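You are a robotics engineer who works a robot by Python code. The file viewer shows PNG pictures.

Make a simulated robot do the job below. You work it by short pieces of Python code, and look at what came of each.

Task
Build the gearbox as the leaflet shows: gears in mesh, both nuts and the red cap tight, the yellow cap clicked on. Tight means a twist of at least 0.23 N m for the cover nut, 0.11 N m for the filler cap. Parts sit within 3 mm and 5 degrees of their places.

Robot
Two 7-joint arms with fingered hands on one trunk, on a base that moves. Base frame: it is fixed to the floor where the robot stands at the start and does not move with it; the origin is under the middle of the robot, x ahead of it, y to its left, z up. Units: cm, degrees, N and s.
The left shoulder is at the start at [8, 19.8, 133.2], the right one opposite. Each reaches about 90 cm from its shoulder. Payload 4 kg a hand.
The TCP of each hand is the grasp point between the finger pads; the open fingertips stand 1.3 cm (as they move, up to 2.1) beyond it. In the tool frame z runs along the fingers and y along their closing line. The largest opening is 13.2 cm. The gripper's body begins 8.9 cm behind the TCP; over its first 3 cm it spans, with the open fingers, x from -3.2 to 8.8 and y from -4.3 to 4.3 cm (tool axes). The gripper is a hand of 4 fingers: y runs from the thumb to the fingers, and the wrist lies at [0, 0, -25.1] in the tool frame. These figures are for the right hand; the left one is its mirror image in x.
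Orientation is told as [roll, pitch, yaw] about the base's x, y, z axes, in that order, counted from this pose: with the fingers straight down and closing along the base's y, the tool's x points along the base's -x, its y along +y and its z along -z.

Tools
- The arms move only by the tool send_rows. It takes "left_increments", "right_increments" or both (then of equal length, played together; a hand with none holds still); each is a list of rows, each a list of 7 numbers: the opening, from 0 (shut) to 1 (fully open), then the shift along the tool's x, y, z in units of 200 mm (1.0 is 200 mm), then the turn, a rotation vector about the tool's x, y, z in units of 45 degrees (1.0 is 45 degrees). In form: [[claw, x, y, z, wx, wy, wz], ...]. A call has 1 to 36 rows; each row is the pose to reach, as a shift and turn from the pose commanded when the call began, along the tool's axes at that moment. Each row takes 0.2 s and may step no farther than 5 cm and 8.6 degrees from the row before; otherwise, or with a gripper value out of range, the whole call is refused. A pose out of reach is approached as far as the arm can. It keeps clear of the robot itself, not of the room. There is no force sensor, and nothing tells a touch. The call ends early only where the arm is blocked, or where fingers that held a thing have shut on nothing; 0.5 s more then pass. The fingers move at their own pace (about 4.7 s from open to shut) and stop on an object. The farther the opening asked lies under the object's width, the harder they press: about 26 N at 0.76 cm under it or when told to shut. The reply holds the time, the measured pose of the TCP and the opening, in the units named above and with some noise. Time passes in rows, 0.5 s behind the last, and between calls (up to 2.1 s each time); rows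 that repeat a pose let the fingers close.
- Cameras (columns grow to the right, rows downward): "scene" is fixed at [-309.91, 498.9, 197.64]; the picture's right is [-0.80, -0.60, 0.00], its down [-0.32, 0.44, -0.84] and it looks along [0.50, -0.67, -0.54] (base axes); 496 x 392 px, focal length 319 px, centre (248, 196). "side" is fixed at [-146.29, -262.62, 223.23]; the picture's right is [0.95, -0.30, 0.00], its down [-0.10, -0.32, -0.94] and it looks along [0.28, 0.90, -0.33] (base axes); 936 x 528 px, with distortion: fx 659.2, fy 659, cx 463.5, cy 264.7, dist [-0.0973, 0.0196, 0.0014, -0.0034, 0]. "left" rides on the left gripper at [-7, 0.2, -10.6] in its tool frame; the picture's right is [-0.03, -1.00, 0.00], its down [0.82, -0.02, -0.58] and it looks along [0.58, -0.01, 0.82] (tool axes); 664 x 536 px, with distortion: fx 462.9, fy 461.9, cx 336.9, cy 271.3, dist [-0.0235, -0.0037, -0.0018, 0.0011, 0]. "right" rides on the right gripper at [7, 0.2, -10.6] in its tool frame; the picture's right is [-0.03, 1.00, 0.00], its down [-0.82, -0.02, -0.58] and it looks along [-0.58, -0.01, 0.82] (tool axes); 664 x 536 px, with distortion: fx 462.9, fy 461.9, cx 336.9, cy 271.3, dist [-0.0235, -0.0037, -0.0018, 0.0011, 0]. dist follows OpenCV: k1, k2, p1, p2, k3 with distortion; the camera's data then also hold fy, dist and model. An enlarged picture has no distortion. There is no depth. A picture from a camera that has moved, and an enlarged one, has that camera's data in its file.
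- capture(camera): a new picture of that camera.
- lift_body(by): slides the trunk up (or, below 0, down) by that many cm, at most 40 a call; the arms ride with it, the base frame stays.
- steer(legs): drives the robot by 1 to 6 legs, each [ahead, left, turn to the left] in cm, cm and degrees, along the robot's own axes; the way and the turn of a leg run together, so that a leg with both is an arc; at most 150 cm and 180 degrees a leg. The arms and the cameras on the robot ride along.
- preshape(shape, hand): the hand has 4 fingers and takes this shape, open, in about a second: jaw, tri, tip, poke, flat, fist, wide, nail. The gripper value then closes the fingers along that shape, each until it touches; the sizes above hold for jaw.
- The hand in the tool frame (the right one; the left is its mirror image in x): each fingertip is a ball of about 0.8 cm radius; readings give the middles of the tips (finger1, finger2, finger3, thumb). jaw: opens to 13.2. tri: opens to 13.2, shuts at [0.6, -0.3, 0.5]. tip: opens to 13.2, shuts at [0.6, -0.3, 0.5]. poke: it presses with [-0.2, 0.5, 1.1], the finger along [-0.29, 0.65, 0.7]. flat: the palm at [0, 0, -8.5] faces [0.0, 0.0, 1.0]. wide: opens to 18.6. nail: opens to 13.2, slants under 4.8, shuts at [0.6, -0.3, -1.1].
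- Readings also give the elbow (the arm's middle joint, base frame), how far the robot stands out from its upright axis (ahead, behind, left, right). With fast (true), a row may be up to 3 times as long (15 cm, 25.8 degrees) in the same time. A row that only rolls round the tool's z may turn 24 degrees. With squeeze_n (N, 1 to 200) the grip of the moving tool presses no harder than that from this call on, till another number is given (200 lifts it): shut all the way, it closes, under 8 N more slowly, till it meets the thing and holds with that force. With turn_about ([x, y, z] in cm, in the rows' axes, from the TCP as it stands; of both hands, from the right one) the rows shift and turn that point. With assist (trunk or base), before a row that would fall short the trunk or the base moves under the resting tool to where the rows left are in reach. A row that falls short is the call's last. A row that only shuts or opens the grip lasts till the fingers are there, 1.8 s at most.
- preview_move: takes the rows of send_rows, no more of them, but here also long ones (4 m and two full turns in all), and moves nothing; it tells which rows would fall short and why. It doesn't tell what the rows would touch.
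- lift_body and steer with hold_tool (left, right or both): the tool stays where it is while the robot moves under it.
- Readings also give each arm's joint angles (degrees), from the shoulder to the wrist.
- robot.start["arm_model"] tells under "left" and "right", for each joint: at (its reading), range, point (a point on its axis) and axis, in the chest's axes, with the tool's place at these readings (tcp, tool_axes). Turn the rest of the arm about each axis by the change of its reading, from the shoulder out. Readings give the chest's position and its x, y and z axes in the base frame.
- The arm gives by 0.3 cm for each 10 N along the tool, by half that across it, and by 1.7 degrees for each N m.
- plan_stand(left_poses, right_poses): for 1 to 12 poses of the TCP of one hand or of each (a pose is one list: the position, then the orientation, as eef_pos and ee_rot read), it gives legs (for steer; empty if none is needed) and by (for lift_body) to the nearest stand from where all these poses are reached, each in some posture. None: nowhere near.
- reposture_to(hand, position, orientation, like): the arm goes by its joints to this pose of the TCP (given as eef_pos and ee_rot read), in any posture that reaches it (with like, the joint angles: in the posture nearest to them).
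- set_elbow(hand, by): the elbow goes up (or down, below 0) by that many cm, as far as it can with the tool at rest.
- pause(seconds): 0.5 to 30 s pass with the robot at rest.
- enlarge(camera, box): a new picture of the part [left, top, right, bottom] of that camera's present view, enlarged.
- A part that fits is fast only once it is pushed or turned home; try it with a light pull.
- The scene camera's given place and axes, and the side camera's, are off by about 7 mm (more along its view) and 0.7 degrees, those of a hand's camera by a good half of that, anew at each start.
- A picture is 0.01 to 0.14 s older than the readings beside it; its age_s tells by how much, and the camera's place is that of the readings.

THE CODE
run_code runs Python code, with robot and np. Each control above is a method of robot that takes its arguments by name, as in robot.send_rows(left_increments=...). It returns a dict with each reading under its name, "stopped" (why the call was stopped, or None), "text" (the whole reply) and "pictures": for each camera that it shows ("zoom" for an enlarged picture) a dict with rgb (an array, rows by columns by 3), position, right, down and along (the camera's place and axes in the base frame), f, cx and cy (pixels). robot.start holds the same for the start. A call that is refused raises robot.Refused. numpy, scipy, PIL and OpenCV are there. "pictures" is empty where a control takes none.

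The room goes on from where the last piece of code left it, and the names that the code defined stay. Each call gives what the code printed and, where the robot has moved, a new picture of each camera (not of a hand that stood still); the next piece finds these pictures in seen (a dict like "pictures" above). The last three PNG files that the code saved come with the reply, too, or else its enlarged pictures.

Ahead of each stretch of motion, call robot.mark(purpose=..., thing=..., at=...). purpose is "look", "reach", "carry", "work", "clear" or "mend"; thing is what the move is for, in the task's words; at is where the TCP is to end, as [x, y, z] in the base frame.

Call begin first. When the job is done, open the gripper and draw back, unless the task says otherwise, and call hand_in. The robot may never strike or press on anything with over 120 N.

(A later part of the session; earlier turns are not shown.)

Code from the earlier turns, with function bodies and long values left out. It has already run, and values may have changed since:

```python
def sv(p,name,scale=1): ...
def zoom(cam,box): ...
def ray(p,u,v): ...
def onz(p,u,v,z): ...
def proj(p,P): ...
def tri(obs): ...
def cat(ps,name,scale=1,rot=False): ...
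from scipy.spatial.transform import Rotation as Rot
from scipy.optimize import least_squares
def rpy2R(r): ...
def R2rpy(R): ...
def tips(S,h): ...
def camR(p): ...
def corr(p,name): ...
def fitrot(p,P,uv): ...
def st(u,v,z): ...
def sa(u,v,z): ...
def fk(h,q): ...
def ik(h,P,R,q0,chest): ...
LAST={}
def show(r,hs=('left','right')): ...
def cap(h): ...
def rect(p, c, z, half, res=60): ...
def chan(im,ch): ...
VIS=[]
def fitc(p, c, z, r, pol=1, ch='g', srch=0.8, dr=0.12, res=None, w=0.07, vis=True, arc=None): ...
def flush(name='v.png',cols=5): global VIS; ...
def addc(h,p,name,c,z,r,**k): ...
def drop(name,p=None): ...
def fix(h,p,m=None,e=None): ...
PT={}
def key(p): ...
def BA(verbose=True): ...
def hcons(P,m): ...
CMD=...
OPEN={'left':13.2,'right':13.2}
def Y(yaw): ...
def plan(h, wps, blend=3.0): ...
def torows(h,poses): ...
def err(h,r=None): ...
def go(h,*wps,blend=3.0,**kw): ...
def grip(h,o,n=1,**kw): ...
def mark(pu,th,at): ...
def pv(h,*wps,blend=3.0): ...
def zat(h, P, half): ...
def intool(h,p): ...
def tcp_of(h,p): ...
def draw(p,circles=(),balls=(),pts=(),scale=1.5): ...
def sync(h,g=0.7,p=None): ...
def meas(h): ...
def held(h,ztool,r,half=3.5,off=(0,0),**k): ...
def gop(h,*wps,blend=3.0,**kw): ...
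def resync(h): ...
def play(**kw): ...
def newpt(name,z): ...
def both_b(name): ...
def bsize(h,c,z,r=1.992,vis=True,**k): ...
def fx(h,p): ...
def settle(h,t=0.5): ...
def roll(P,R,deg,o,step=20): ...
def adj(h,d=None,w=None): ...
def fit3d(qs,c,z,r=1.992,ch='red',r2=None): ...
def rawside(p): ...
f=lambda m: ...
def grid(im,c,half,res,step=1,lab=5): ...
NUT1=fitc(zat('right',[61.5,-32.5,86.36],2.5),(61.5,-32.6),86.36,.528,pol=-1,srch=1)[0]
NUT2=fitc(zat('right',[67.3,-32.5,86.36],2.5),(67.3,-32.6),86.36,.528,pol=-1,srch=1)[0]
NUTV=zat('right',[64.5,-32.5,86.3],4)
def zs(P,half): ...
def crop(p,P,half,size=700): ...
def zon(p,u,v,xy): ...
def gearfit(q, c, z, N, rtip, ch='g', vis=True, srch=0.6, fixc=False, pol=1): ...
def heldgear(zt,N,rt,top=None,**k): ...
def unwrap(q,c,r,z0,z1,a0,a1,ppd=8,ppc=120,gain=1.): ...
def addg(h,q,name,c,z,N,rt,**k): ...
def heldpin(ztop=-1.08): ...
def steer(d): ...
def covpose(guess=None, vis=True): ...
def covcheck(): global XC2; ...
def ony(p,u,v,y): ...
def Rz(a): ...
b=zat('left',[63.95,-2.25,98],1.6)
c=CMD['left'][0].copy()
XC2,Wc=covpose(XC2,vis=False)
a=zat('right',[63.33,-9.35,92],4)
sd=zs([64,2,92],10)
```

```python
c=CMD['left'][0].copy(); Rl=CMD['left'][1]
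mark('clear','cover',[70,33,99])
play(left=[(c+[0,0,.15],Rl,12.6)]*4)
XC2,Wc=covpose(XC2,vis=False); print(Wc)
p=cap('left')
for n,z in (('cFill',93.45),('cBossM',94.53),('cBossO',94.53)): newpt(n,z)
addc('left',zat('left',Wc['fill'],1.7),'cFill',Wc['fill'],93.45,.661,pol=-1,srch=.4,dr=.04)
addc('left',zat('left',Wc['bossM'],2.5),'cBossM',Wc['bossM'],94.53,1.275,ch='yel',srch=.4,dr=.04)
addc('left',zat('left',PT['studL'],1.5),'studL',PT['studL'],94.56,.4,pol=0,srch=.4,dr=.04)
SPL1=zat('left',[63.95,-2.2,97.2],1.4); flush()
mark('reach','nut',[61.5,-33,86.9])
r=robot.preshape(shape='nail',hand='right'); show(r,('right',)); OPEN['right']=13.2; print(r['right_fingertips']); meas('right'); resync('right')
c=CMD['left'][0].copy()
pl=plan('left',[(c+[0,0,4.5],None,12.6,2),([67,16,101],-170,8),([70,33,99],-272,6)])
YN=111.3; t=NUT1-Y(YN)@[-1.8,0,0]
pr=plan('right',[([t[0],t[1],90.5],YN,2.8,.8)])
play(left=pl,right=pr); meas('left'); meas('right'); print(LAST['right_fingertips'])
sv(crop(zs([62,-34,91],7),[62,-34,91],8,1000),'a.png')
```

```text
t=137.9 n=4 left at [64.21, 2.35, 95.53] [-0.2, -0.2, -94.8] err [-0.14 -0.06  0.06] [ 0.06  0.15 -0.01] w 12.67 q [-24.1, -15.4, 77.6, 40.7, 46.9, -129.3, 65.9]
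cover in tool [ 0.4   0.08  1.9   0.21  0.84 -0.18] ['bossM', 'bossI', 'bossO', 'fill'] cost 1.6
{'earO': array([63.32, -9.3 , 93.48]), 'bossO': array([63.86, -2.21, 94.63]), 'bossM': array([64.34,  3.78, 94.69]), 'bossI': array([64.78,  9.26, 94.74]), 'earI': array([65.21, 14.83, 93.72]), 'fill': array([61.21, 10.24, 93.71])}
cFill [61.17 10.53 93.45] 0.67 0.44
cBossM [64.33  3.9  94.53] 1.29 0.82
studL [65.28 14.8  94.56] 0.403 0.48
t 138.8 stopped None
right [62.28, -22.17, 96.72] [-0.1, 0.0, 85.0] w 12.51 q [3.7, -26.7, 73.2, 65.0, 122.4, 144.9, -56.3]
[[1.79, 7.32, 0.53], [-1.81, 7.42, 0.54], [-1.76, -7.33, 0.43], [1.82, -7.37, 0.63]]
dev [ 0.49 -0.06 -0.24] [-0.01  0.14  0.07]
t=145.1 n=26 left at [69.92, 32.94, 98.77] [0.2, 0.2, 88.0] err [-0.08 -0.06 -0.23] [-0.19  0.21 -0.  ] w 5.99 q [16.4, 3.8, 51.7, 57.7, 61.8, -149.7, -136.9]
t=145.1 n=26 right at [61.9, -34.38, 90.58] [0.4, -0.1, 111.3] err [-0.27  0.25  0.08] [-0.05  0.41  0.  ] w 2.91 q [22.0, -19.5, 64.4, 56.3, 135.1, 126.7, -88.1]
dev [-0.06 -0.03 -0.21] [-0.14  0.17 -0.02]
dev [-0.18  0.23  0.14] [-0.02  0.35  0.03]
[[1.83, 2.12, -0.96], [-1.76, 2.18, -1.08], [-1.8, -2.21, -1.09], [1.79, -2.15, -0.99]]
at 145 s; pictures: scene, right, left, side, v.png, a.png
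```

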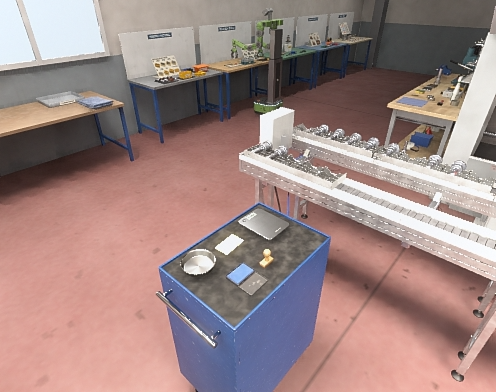

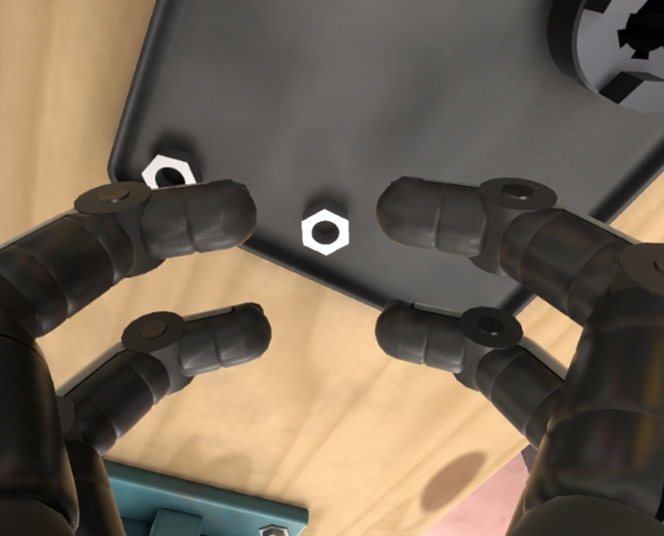

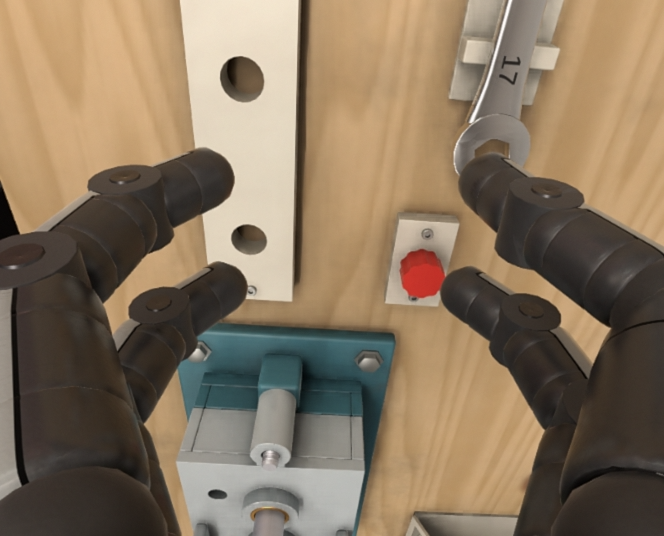

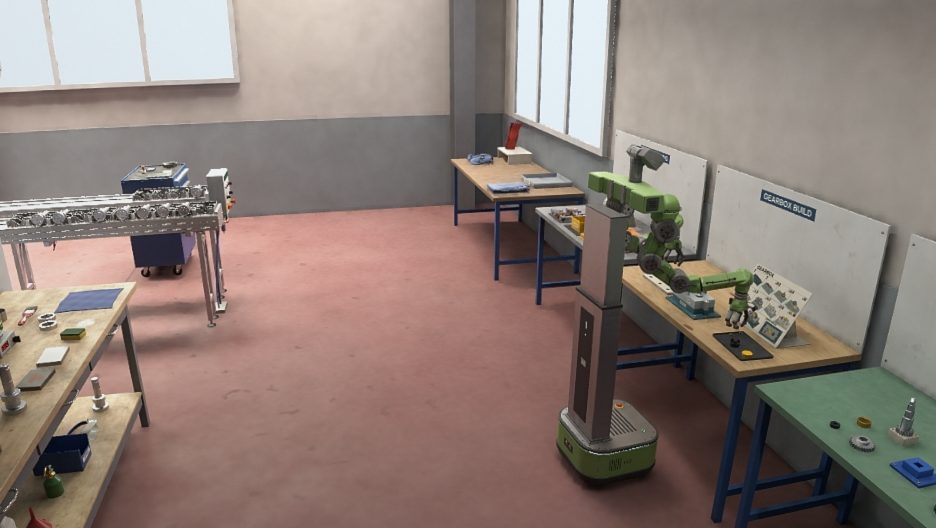

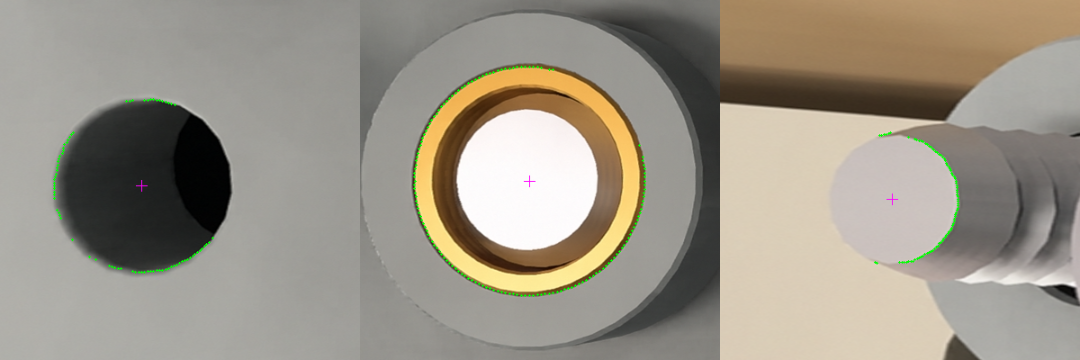

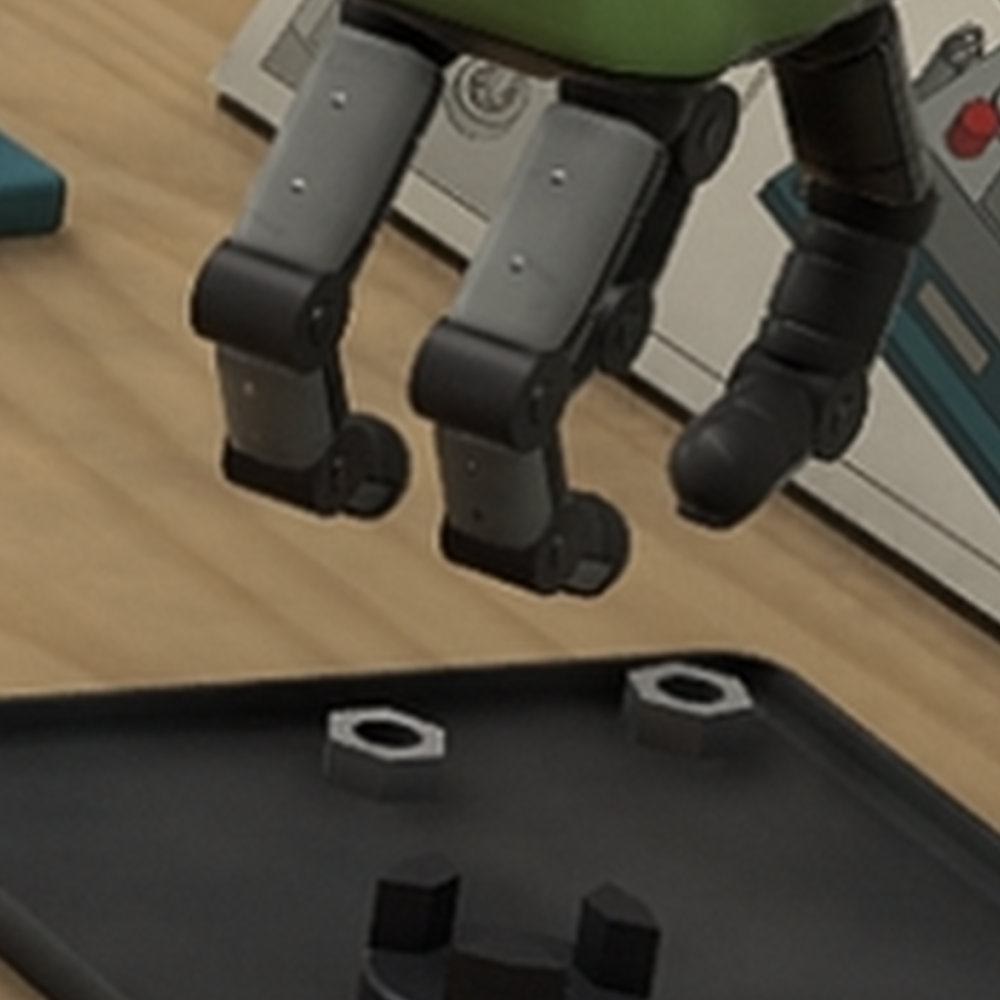

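```python
p=cap('right'); T=intool('right',p)
def onx(T,u,v,x):
    o,d=ray(T,u,v); return o+d*(x-o[0])/d[0]
print('near hubs',onx(T,517,191,2.8),onx(T,111,194,2.8),onx(T,662,266,2.85)); print('far hubs',onx(T,491,325,-.8),onx(T,152,328,-.8))
q=fix('right',p); c0=(63.5,-34)
ims=[grid(rect(q,c0,86.25,7.5,55),c0,7.5,55)]
n1=fitc(zat('right',NUT1,2),NUT1,86.36,.528,pol=-1,srch=.6,dr=.05); print(n1); VIS.clear()
z=zoom('right',[100,150,300,380]); cat([ims[0],np.clip(z['rgb']*2.,0,255)],'a.png',1.15)
TR=fix('right',NUTV); c0=(66.5,-33); cat([grid(rect(TR,c0,86.25,4,100),c0,4,100,lab=2)],'b.png')
```

```text
near hubs [ 2.8   4.11 -2.17] [ 2.8  -4.19 -1.97] [ 2.85  5.41 -4.98]
far hubs [-0.8   4.21 -2.15] [-0.8  -4.19 -2.09]
(array([ 61.4 , -32.67,  86.36]), np.float64(0.5281237500159242), np.float64(1.0))
at 145 s; pictures: a.png, b.png
```

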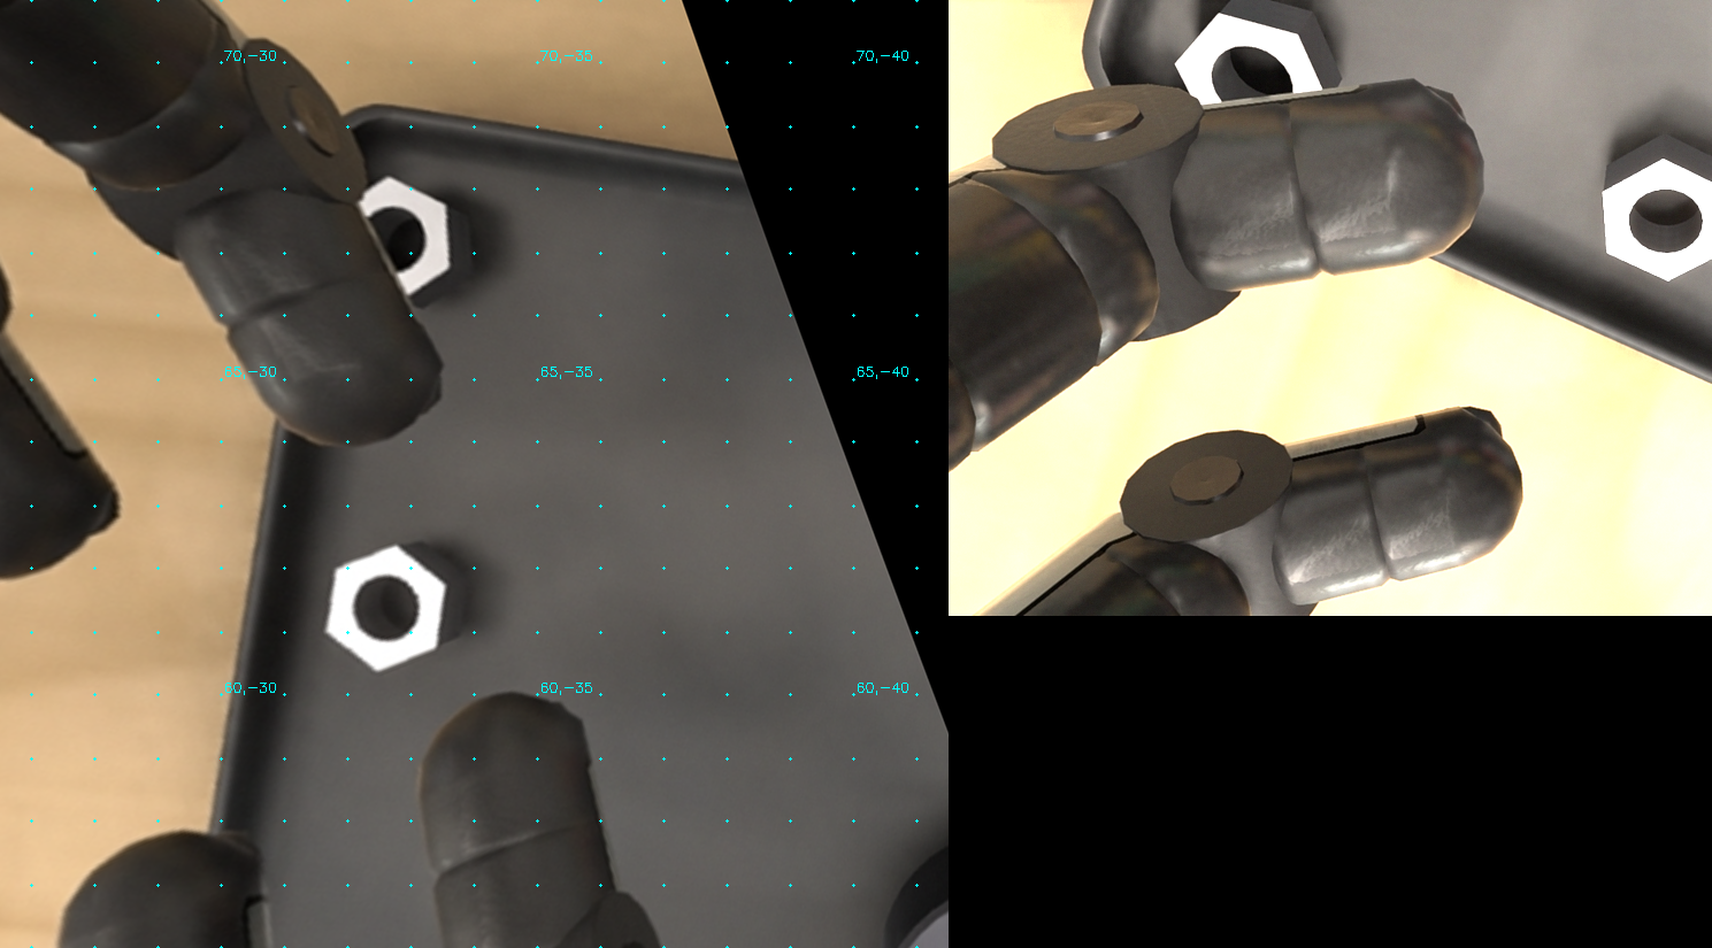

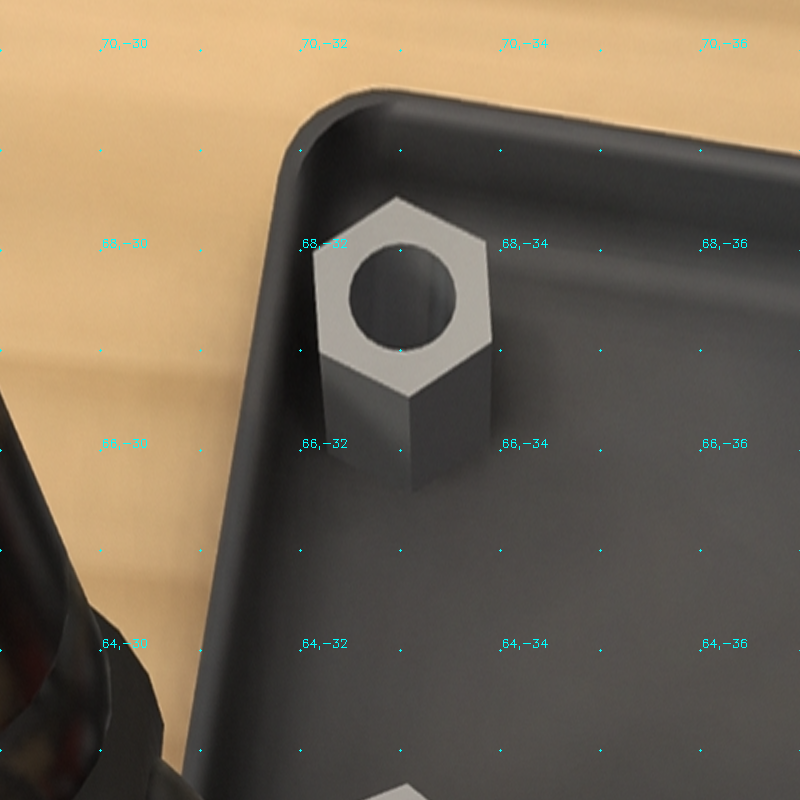

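```python
adj('right',d=np.array([-.15,.15,.1]),w=np.array([0,.3,0]))
P_,R_=tcp_of('right',p); rel=n1[0]-P_; N1=CMD['right'][0]+rel; print(P_,CMD['right'][0],N1)
N1=np.array([61.42,-32.82,86.36])
t=N1-Y(101)@[-1.8,0,0]
go('right',([t[0],t[1],86.9],101,2.8,1.3),blend=1.5); meas('right')
def heldnut(zt,r=.528,**k):
    kk=dict(half=1.6,off=(-1.8,0),pol=-1,srch=.6,dr=.06); kk.update(k); return held('right',zt,r,**kk)
a=heldnut(.54); flush()
```

```text
[ 62.07 -34.41  90.69] [ 62.02 -34.48  90.6 ] [ 61.34 -32.73  86.27]
t=146.2 n=4 right at [61.65, -34.4, 86.8] [-0.1, -0.1, 101.1] err [-0.11  0.19 -0.1 ] [ 0.12 -0.08  0.1 ] w 2.9 q [22.4, -17.4, 56.7, 57.9, 139.4, 119.9, -74.2]
dev [-0.07  0.16 -0.01] [ 0.11 -0.07  0.07]
in tool (by z) [-1.77  0.02  0.54] r 0.526 1.0 (by size) [-1.8   0.02  0.59]
at 146 s; pictures: scene, right, side, v.png
```

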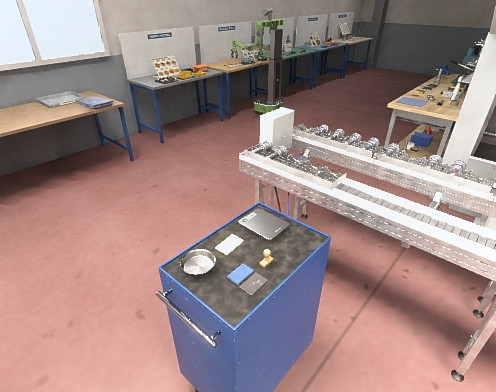

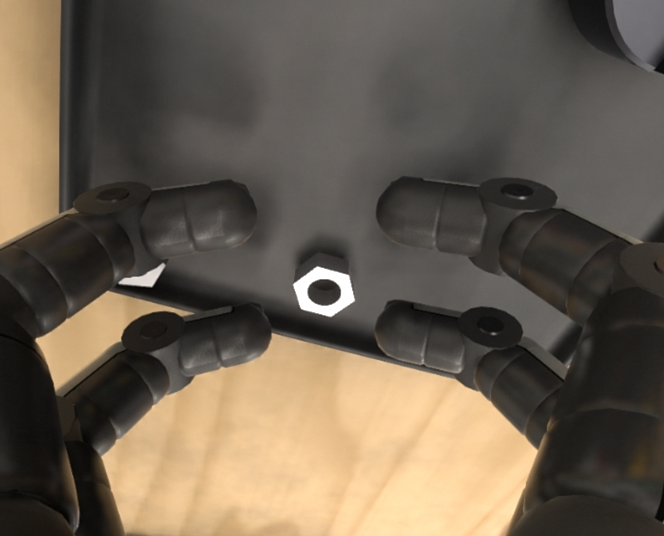

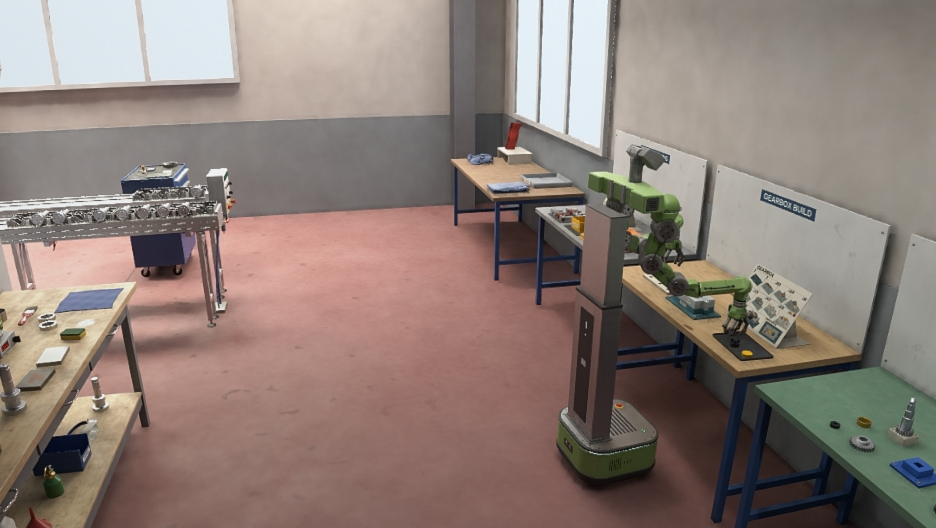

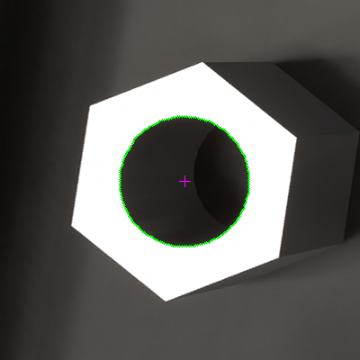

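```python
adj('right',d=np.array([-.05,.1,0]))
c=CMD['right'][0].copy()
go('right',(c+[0,0,-1.6],None,2.8,.5),blend=1.5); d,w=meas('right'); a=heldnut(-1.0); print(LAST['right_fingertips'])
if d[2]<.4:
    grip('right',0,2,squeeze_n=5); meas('right'); a=heldnut(-1.0)
flush(); P_,R_=CMD['right']; sv(zat('right',P_+R_@[-1.8,0,-.7],2.2),'a.png',1.3); sv(crop(zs(P_,7),P_+R_@[-1.8,0,-.7],5,800),'b.png')
```

```text
t=147.3 n=4 right at [62.01, -34.5, 85.2] [-0.1, -0.1, 101.2] err [ 0.3  -0.01 -0.1 ] [ 0.12 -0.08  0.2 ] w 2.9 q [22.4, -16.0, 53.9, 57.1, 141.2, 116.6, -72.4]
dev [ 0.25 -0.03  0.04] [ 0.08 -0.05  0.2 ]
in tool (by z) [-1.82  0.12 -1.  ] r 0.527 1.0 (by size) [-1.84  0.12 -0.97]
[[1.83, 2.12, -0.96], [-1.76, 2.18, -1.08], [-1.8, -2.21, -1.09], [1.79, -2.15, -0.99]]
t=149.6 n=2 right at [61.99, -34.49, 85.2] [-0.1, -0.1, 101.1] err [ 0.28 -0.   -0.1 ] [ 0.12 -0.08  0.1 ] w 0.42 q [22.4, -16.1, 53.9, 57.2, 141.2, 116.6, -72.4]
tips [[1.78, 0.39, -1.1], [-1.78, 1.51, -1.08], [-1.79, -1.35, -1.08], [1.75, -0.77, -1.15]]
dev [ 0.22 -0.02  0.05] [ 0.07 -0.06  0.14]
in tool (by z) [-1.86  0.02 -1.  ] r 0.528 0.98 (by size) [-1.86  0.02 -1.  ]
at 150 s; pictures: scene, right, side, v.png, a.png, b.png
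```

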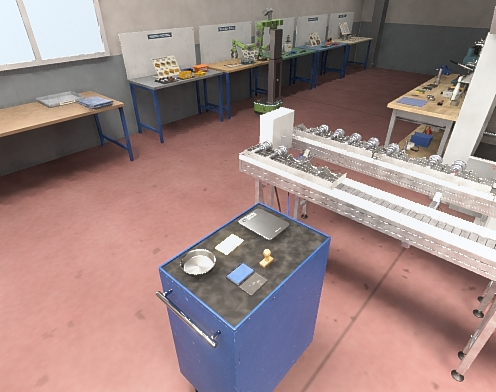

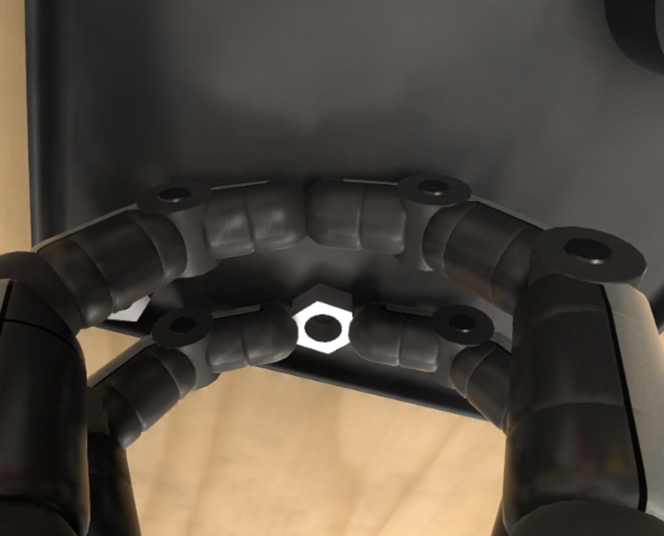

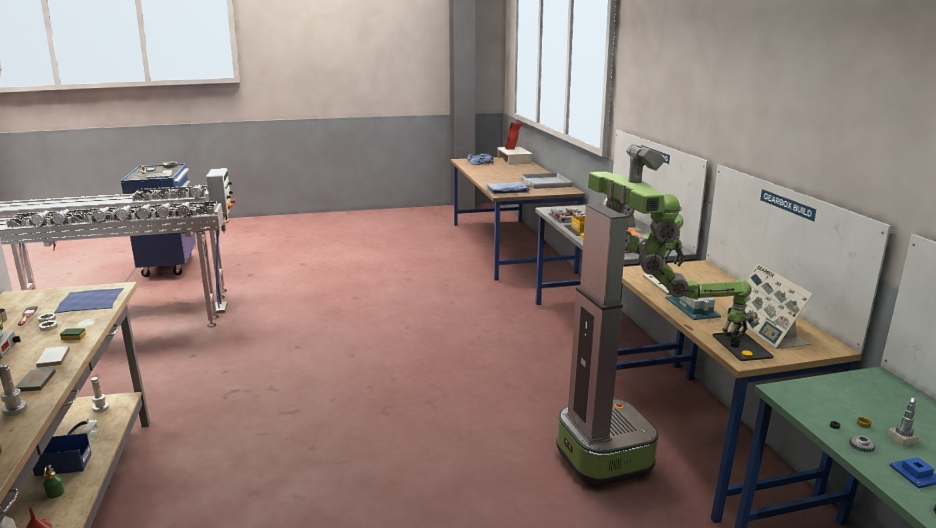

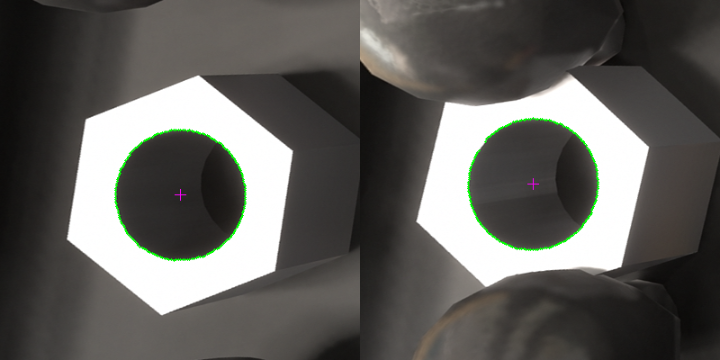

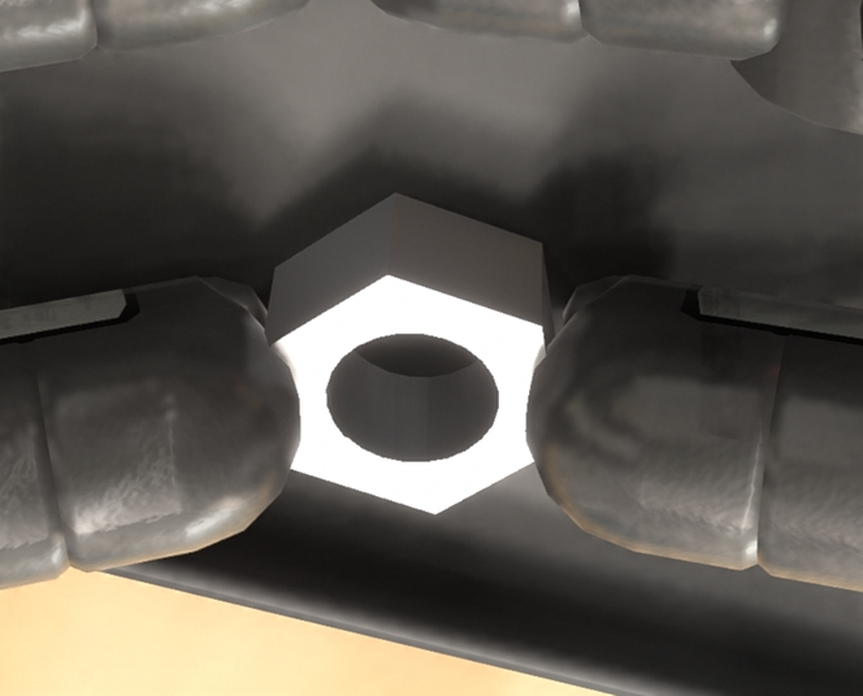

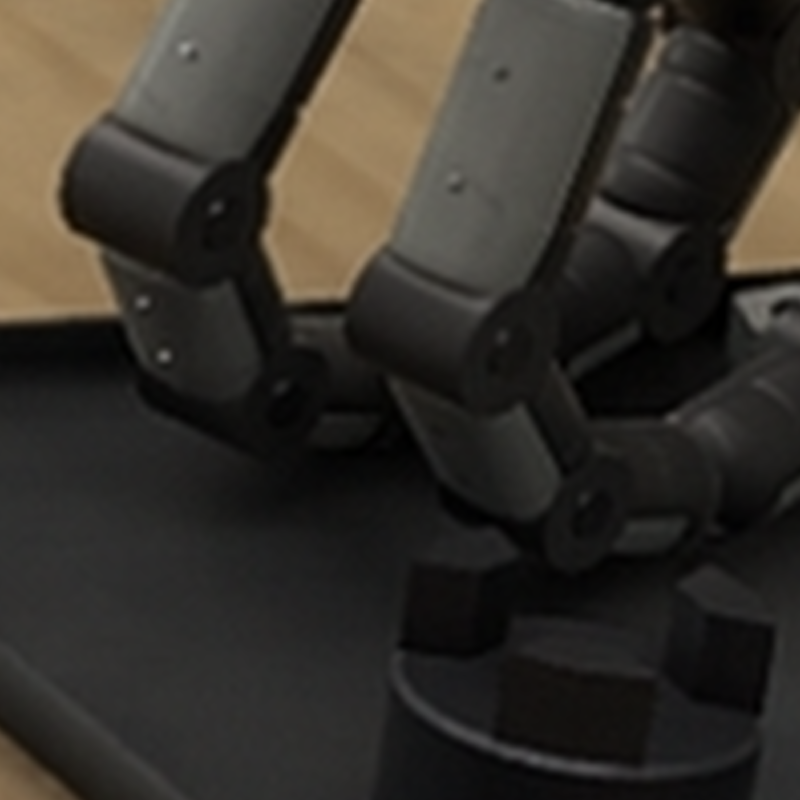

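```python
adj('right',d=np.array([.1,0,0]))
SR=PT['studR'].copy(); c=CMD['right'][0].copy()
mark('carry','nut',[SR[0]+1.8,SR[1],94.2])
go('right',(c+[0,0,2.4],None,0,.8),blend=1); meas('right')
def nut3d(zt=-1.0,off=(-1.8,0),r=.528):
    p=cap('right'); P_,R_=tcp_of('right',p); c=P_+R_@[off[0],off[1],zt]; q=zat('right',c,1.6); C,rr,ql=fitc(q,c,c[2],r,pol=-1,srch=.5,dr=.05); q2=dict(q); q2['rgb']=255-q['rgb']
    print('nut in tool',R_.T@(C-P_),round(rr,3),ql,'by size',R_.T@(q['position']+(C-q['position'])*r/rr-P_)); return q
q=nut3d(); VIS.clear(); sv(q,'a.png',1.3); print(LAST['right_fingertips'])
NUT2V=zat('right',NUT2,3)
```

```text
t=150.7 n=4 right at [61.8, -34.34, 87.69] [-0.2, 0.0, 101.1] err [-0.01  0.15 -0.01] [ 0.04 -0.2   0.1 ] w 0.49 q [22.3, -17.8, 57.8, 58.3, 138.5, 121.4, -75.0]
dev [-0.02  0.1   0.05] [ 0.07 -0.17  0.05]
nut in tool [-1.84  0.03 -1.  ] 0.528 0.83 by size [-1.83  0.03 -1.01]
[[1.78, 0.39, -1.1], [-1.78, 1.51, -1.08], [-1.79, -1.35, -1.08], [1.82, -0.81, -1.16]]
at 151 s; pictures: scene, right, side, a.png
```

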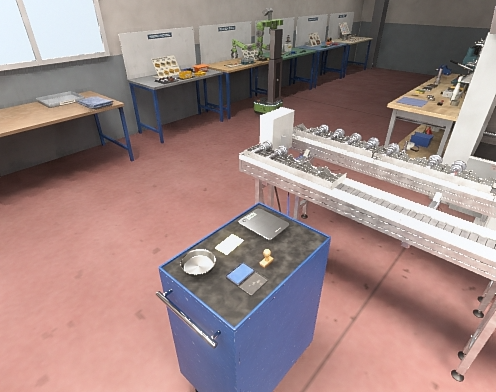

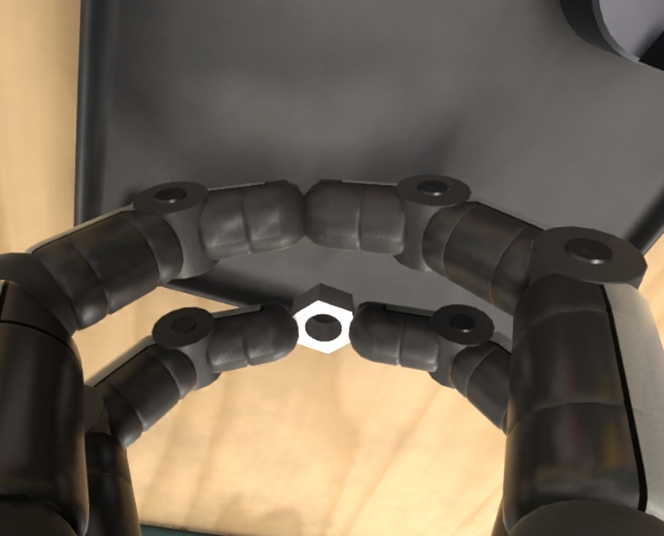

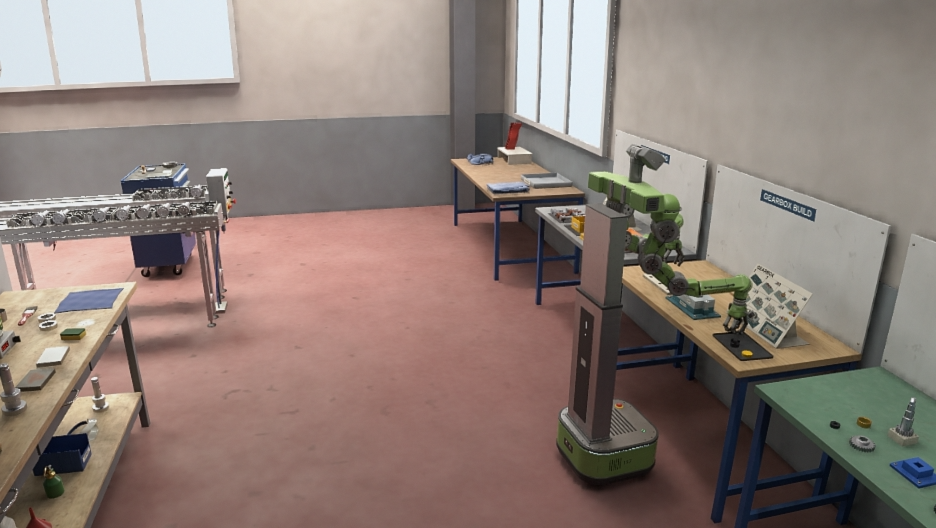

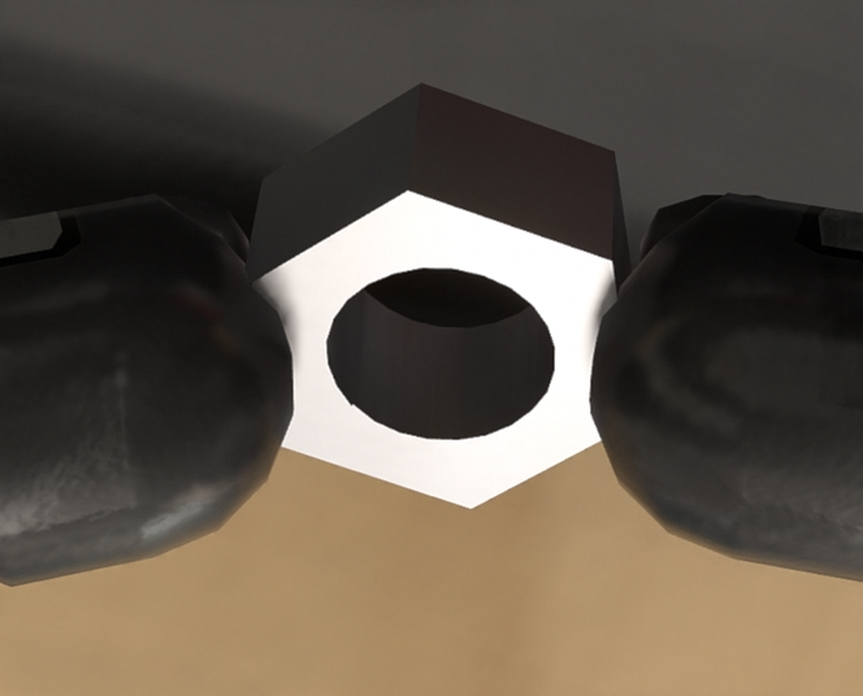

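```python
NO=np.array([-1.84,.03,0]); YS=175
t=SR-Y(YS)@NO
gop('right',([63,-27,95],130,0),([t[0],t[1]-2,97.5],YS-5),([t[0],t[1],97],YS,None,1.2),([t[0],t[1],96.1],None,None,.6))
meas('right'); q=nut3d()
def studrel(S,h='right'):
    q=zat(h,S,1.5); C,rr,ql=fitc(q,S,S[2],.4,pol=0,srch=.5,dr=.04); P_,R_=tcp_of(h,q); print('stud',C,round(rr,3),ql,'in tool',R_.T@(C-P_),'by size',R_.T@(q['position']+(C-q['position'])*.399/rr-P_)); return R_.T@(C-P_)
sr=studrel(SR); flush(); sv(crop(zs(SR,7),SR+[0,0,1],4,800),'b.png')
```

```text
t=154.0 n=14 right at [65.2, -9.45, 96.09] [0.3, 0.1, 174.8] err [ 0.04  0.03 -0.01] [-0.31 -0.07 -0.2 ] w 0.52 q [-14.5, -19.1, 75.5, 49.4, 130.3, 133.7, -119.8]
dev [ 0.04 -0.02  0.04] [-0.31 -0.18 -0.13]
nut in tool [-1.84  0.03 -1.  ] 0.527 0.67 by size [-1.86  0.03 -0.98]
stud [63.24 -9.46 94.56] 0.399 0.62 in tool [-1.97  0.07  1.61] by size [-1.97  0.07  1.61]
at 154 s; pictures: scene, right, side, v.png, b.png
```

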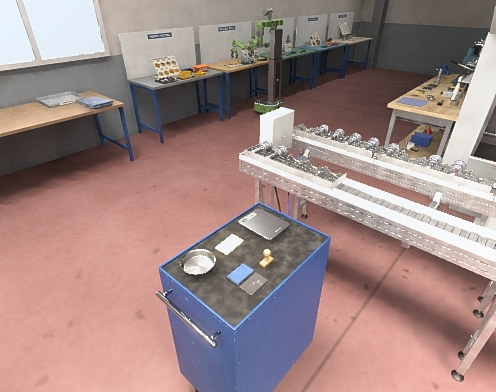

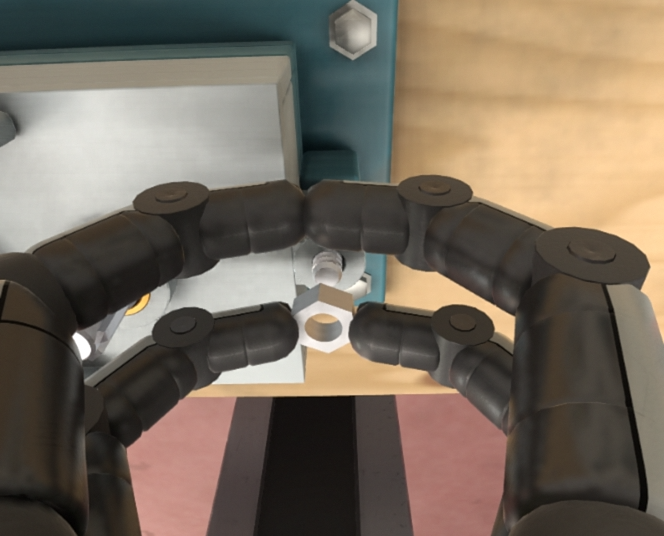

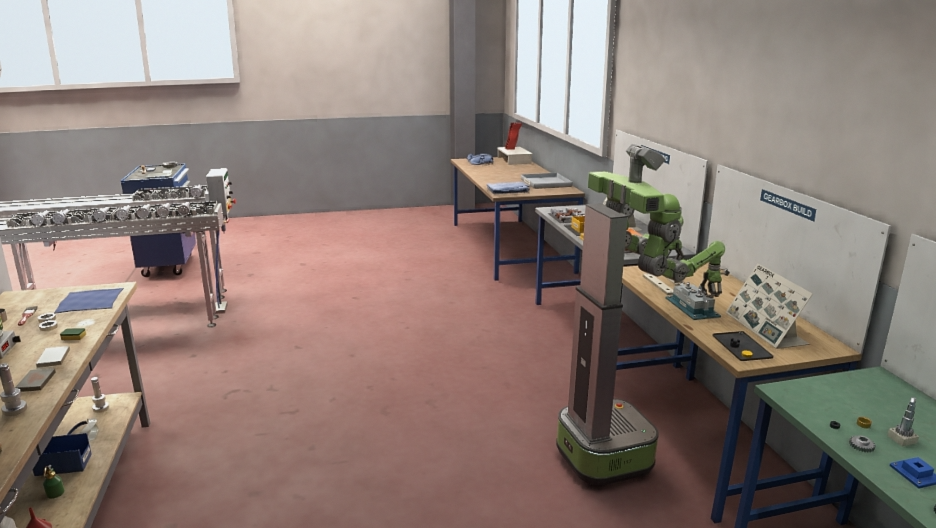

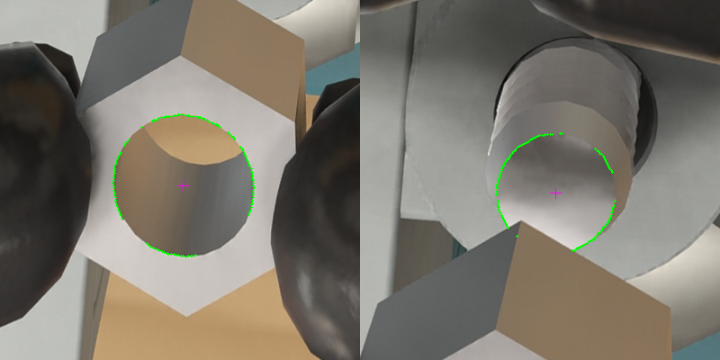

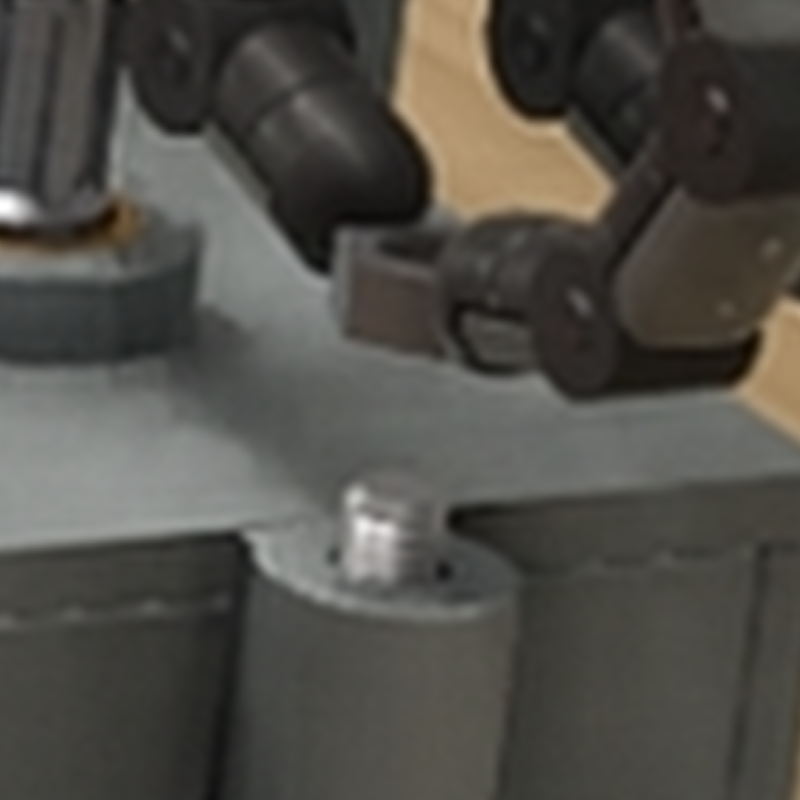

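```python
c,Rr=CMD['right'][0].copy(),CMD['right'][1]; t=c+Rr@[-.13,.04,0]
go('right',(t+[0,0,-1.2],None,0,.6),(t+[0,0,-2.2],None,0,.25),blend=1.5); meas('right'); print(LAST['right_fingertips'])
q=nut3d(); VIS.clear(); cat([q,crop(zs(SR,7),SR+[0,0,.3],3,536)],'a.png',1.4)
```

```text
t=155.5 n=7 right at [64.94, -9.53, 94.17] [0.3, 0.1, 174.8] err [-0.09 -0.02  0.27] [-0.31 -0.07 -0.2 ] w 0.53 q [-14.5, -18.9, 72.2, 50.5, 132.5, 130.3, -117.5]
dev [-0.09  0.04  0.33] [-0.24 -0.15 -0.19]
[[1.78, 0.39, -1.1], [-1.85, 1.48, -1.14], [-1.79, -1.35, -1.08], [1.82, -0.81, -1.16]]
nut in tool [-1.61  0.06 -1.  ] 0.525 0.77 by size [-1.66  0.06 -0.94]
at 155 s; pictures: scene, right, side, a.png
```

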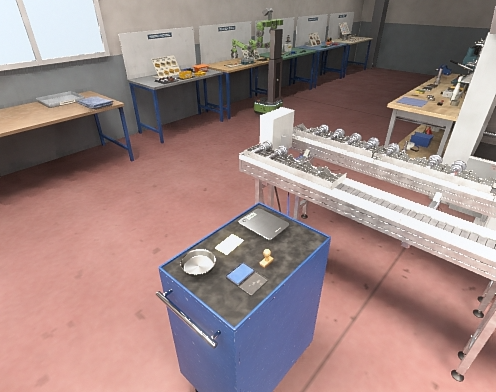

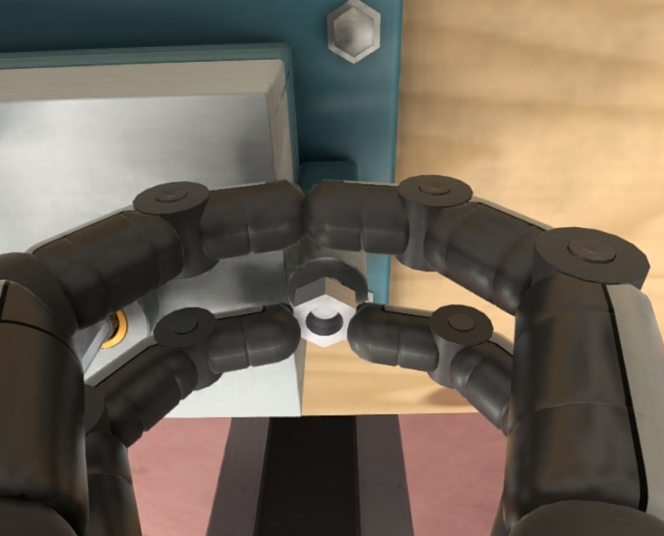

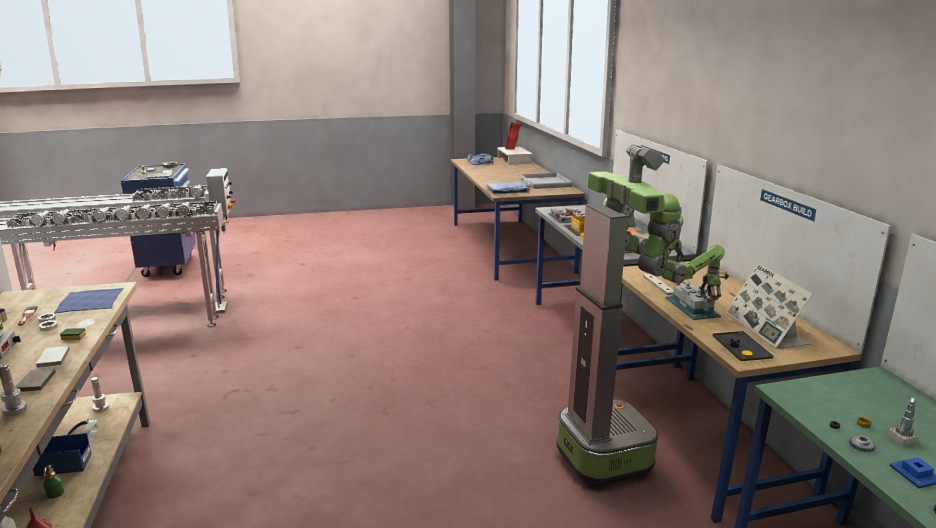

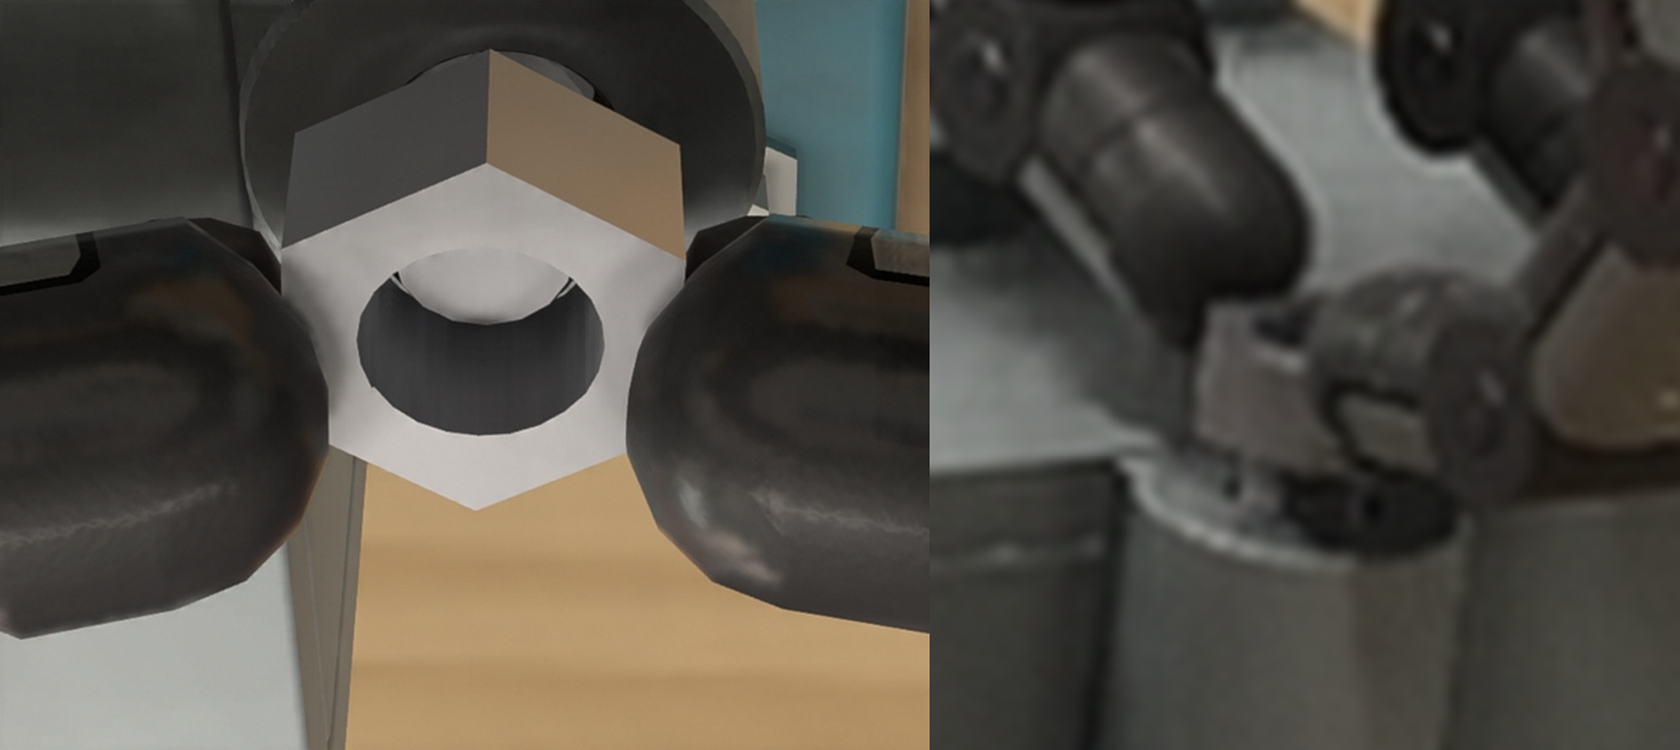

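```python
def nutpnp(q,pts,x0):
    # pts: (vertex index, top?, u, v)
    def V(x,k,top): 
        a=np.radians(x[5]+60*k); return x[:3]+Rot.from_rotvec(np.radians([x[3],x[4],0])).apply([.982*np.cos(a),.982*np.sin(a),0 if top else -x[6]])
    s_=least_squares(lambda x:np.concatenate([proj(q,V(x,k,t))[0]-[u,v] for k,t,u,v in pts]),x0); print('nut',s_.x,'rms',s_.fun.std().round(2)); return s_.x
P_,R_=tcp_of('right',q); print(P_)
pts=[(0,1,487,163),(-1,1,685,259),(1,1,283,248),(3,1,477,510),(0,0,491,50),(-1,0,680,146),(1,0,296,132)]
x=nutpnp(q,[(k,t,u/1.4,v/1.4) for k,t,u,v in pts],np.r_[SR+[0,0,.6],0,0,-5,.8]); print(R_.T@(x[:3]-P_))
print(fitc(zat('right',[63.33,-9.35,93.45],2),SR,93.45,1.25,pol=0,srch=.3,dr=.04,arc=(-110,110))); flush()
```

```text
[64.94 -9.41 94.28]
nut [63.22 -9.31 95.15 -0.17  0.09 -8.45  0.81] rms 0.57
[-1.72  0.06 -0.88]
(array([63.  , -9.35, 93.45]), np.float64(1.2733239404419698), np.float64(0.52))
at 155 s; pictures: v.png
```

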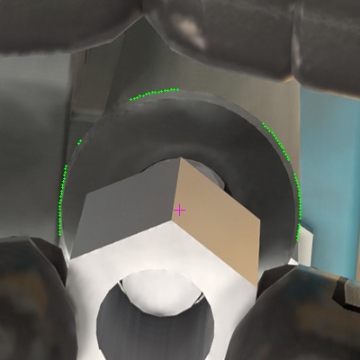

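```python
def ramp(deg,step):
    n=max(int(np.ceil(abs(deg)/step))+1,2); s=np.r_[0.5,np.ones(n-2),0.5]; return deg*np.cumsum(s)/s.sum()
def twist(h,seq,piv,**kw):
    # seq: (opening, degrees about tool z, cm along tool z), all from the present commanded pose
    piv=np.array(piv,float); rows=[[float(np.clip(o/13.2,0,1)),0.,0.,float(dz/20),0.,0.,float(a/45)] for o,a,dz in seq]
    r=robot.send_rows(**{h+'_increments':rows},turn_about=[float(v) for v in piv],**kw); LAST.update({k:v for k,v in r.items() if k!='pictures'})
    P,R=CMD[h]; o,a,dz=seq[-1]; R2=R@Rot.from_rotvec([0,0,np.radians(a)]).as_matrix(); CMD[h]=[P+R@(piv+[0,0,dz])-R2@piv,R2]; OPEN[h]=o
    e,w=err(h); print(f"t={r['time_s']} n={len(rows)} {h} at",r[h+'_eef_pos'],r[h+'_ee_rot'],'err',e,w,'w',r[h+'_width'],'j7',r[h+'_joint angles'][6],'tips',r[h+'_fingertips'])
    if r['stopped']: resync(h); raise Exception(r['stopped'])
    return r
mark('work','nut',SR-Y(-5)@NO-[0,0,.5])
twist('right',[(0,a,0) for a in ramp(180,15)],[-1.74,.05,-.6],squeeze_n=10); meas('right')
q=nut3d(-.9); VIS.clear(); cat([q,crop(zs(SR,7),SR+[0,0,.3],3,536)],'a.png',1.4)
```

```text
Traceback (most recent call last):
  File "code93", line 13, in <module>
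    twist('right',[(0,a,0) for a in ramp(180,15)],[-1.74,.05,-.6],squeeze_n=10); meas('right')
    ~~~~~^^^^^^^^^^^^^^^^^^^^^^^^^^^^^^^^^^^^^^^^^^^^^^^^^^^^^^^^^^^^^^^^^^^^^^
  File "code93", line 7, in twist
    r=robot.send_rows(**{h+'_increments':rows},turn_about=[float(v) for v in piv],**kw); LAST.update({k:v for k,v in r.items() if k!='pictures'})
Refused: row 2 steps farther than a row can; nothing moved
at 155 s; pictures: scene, side
```

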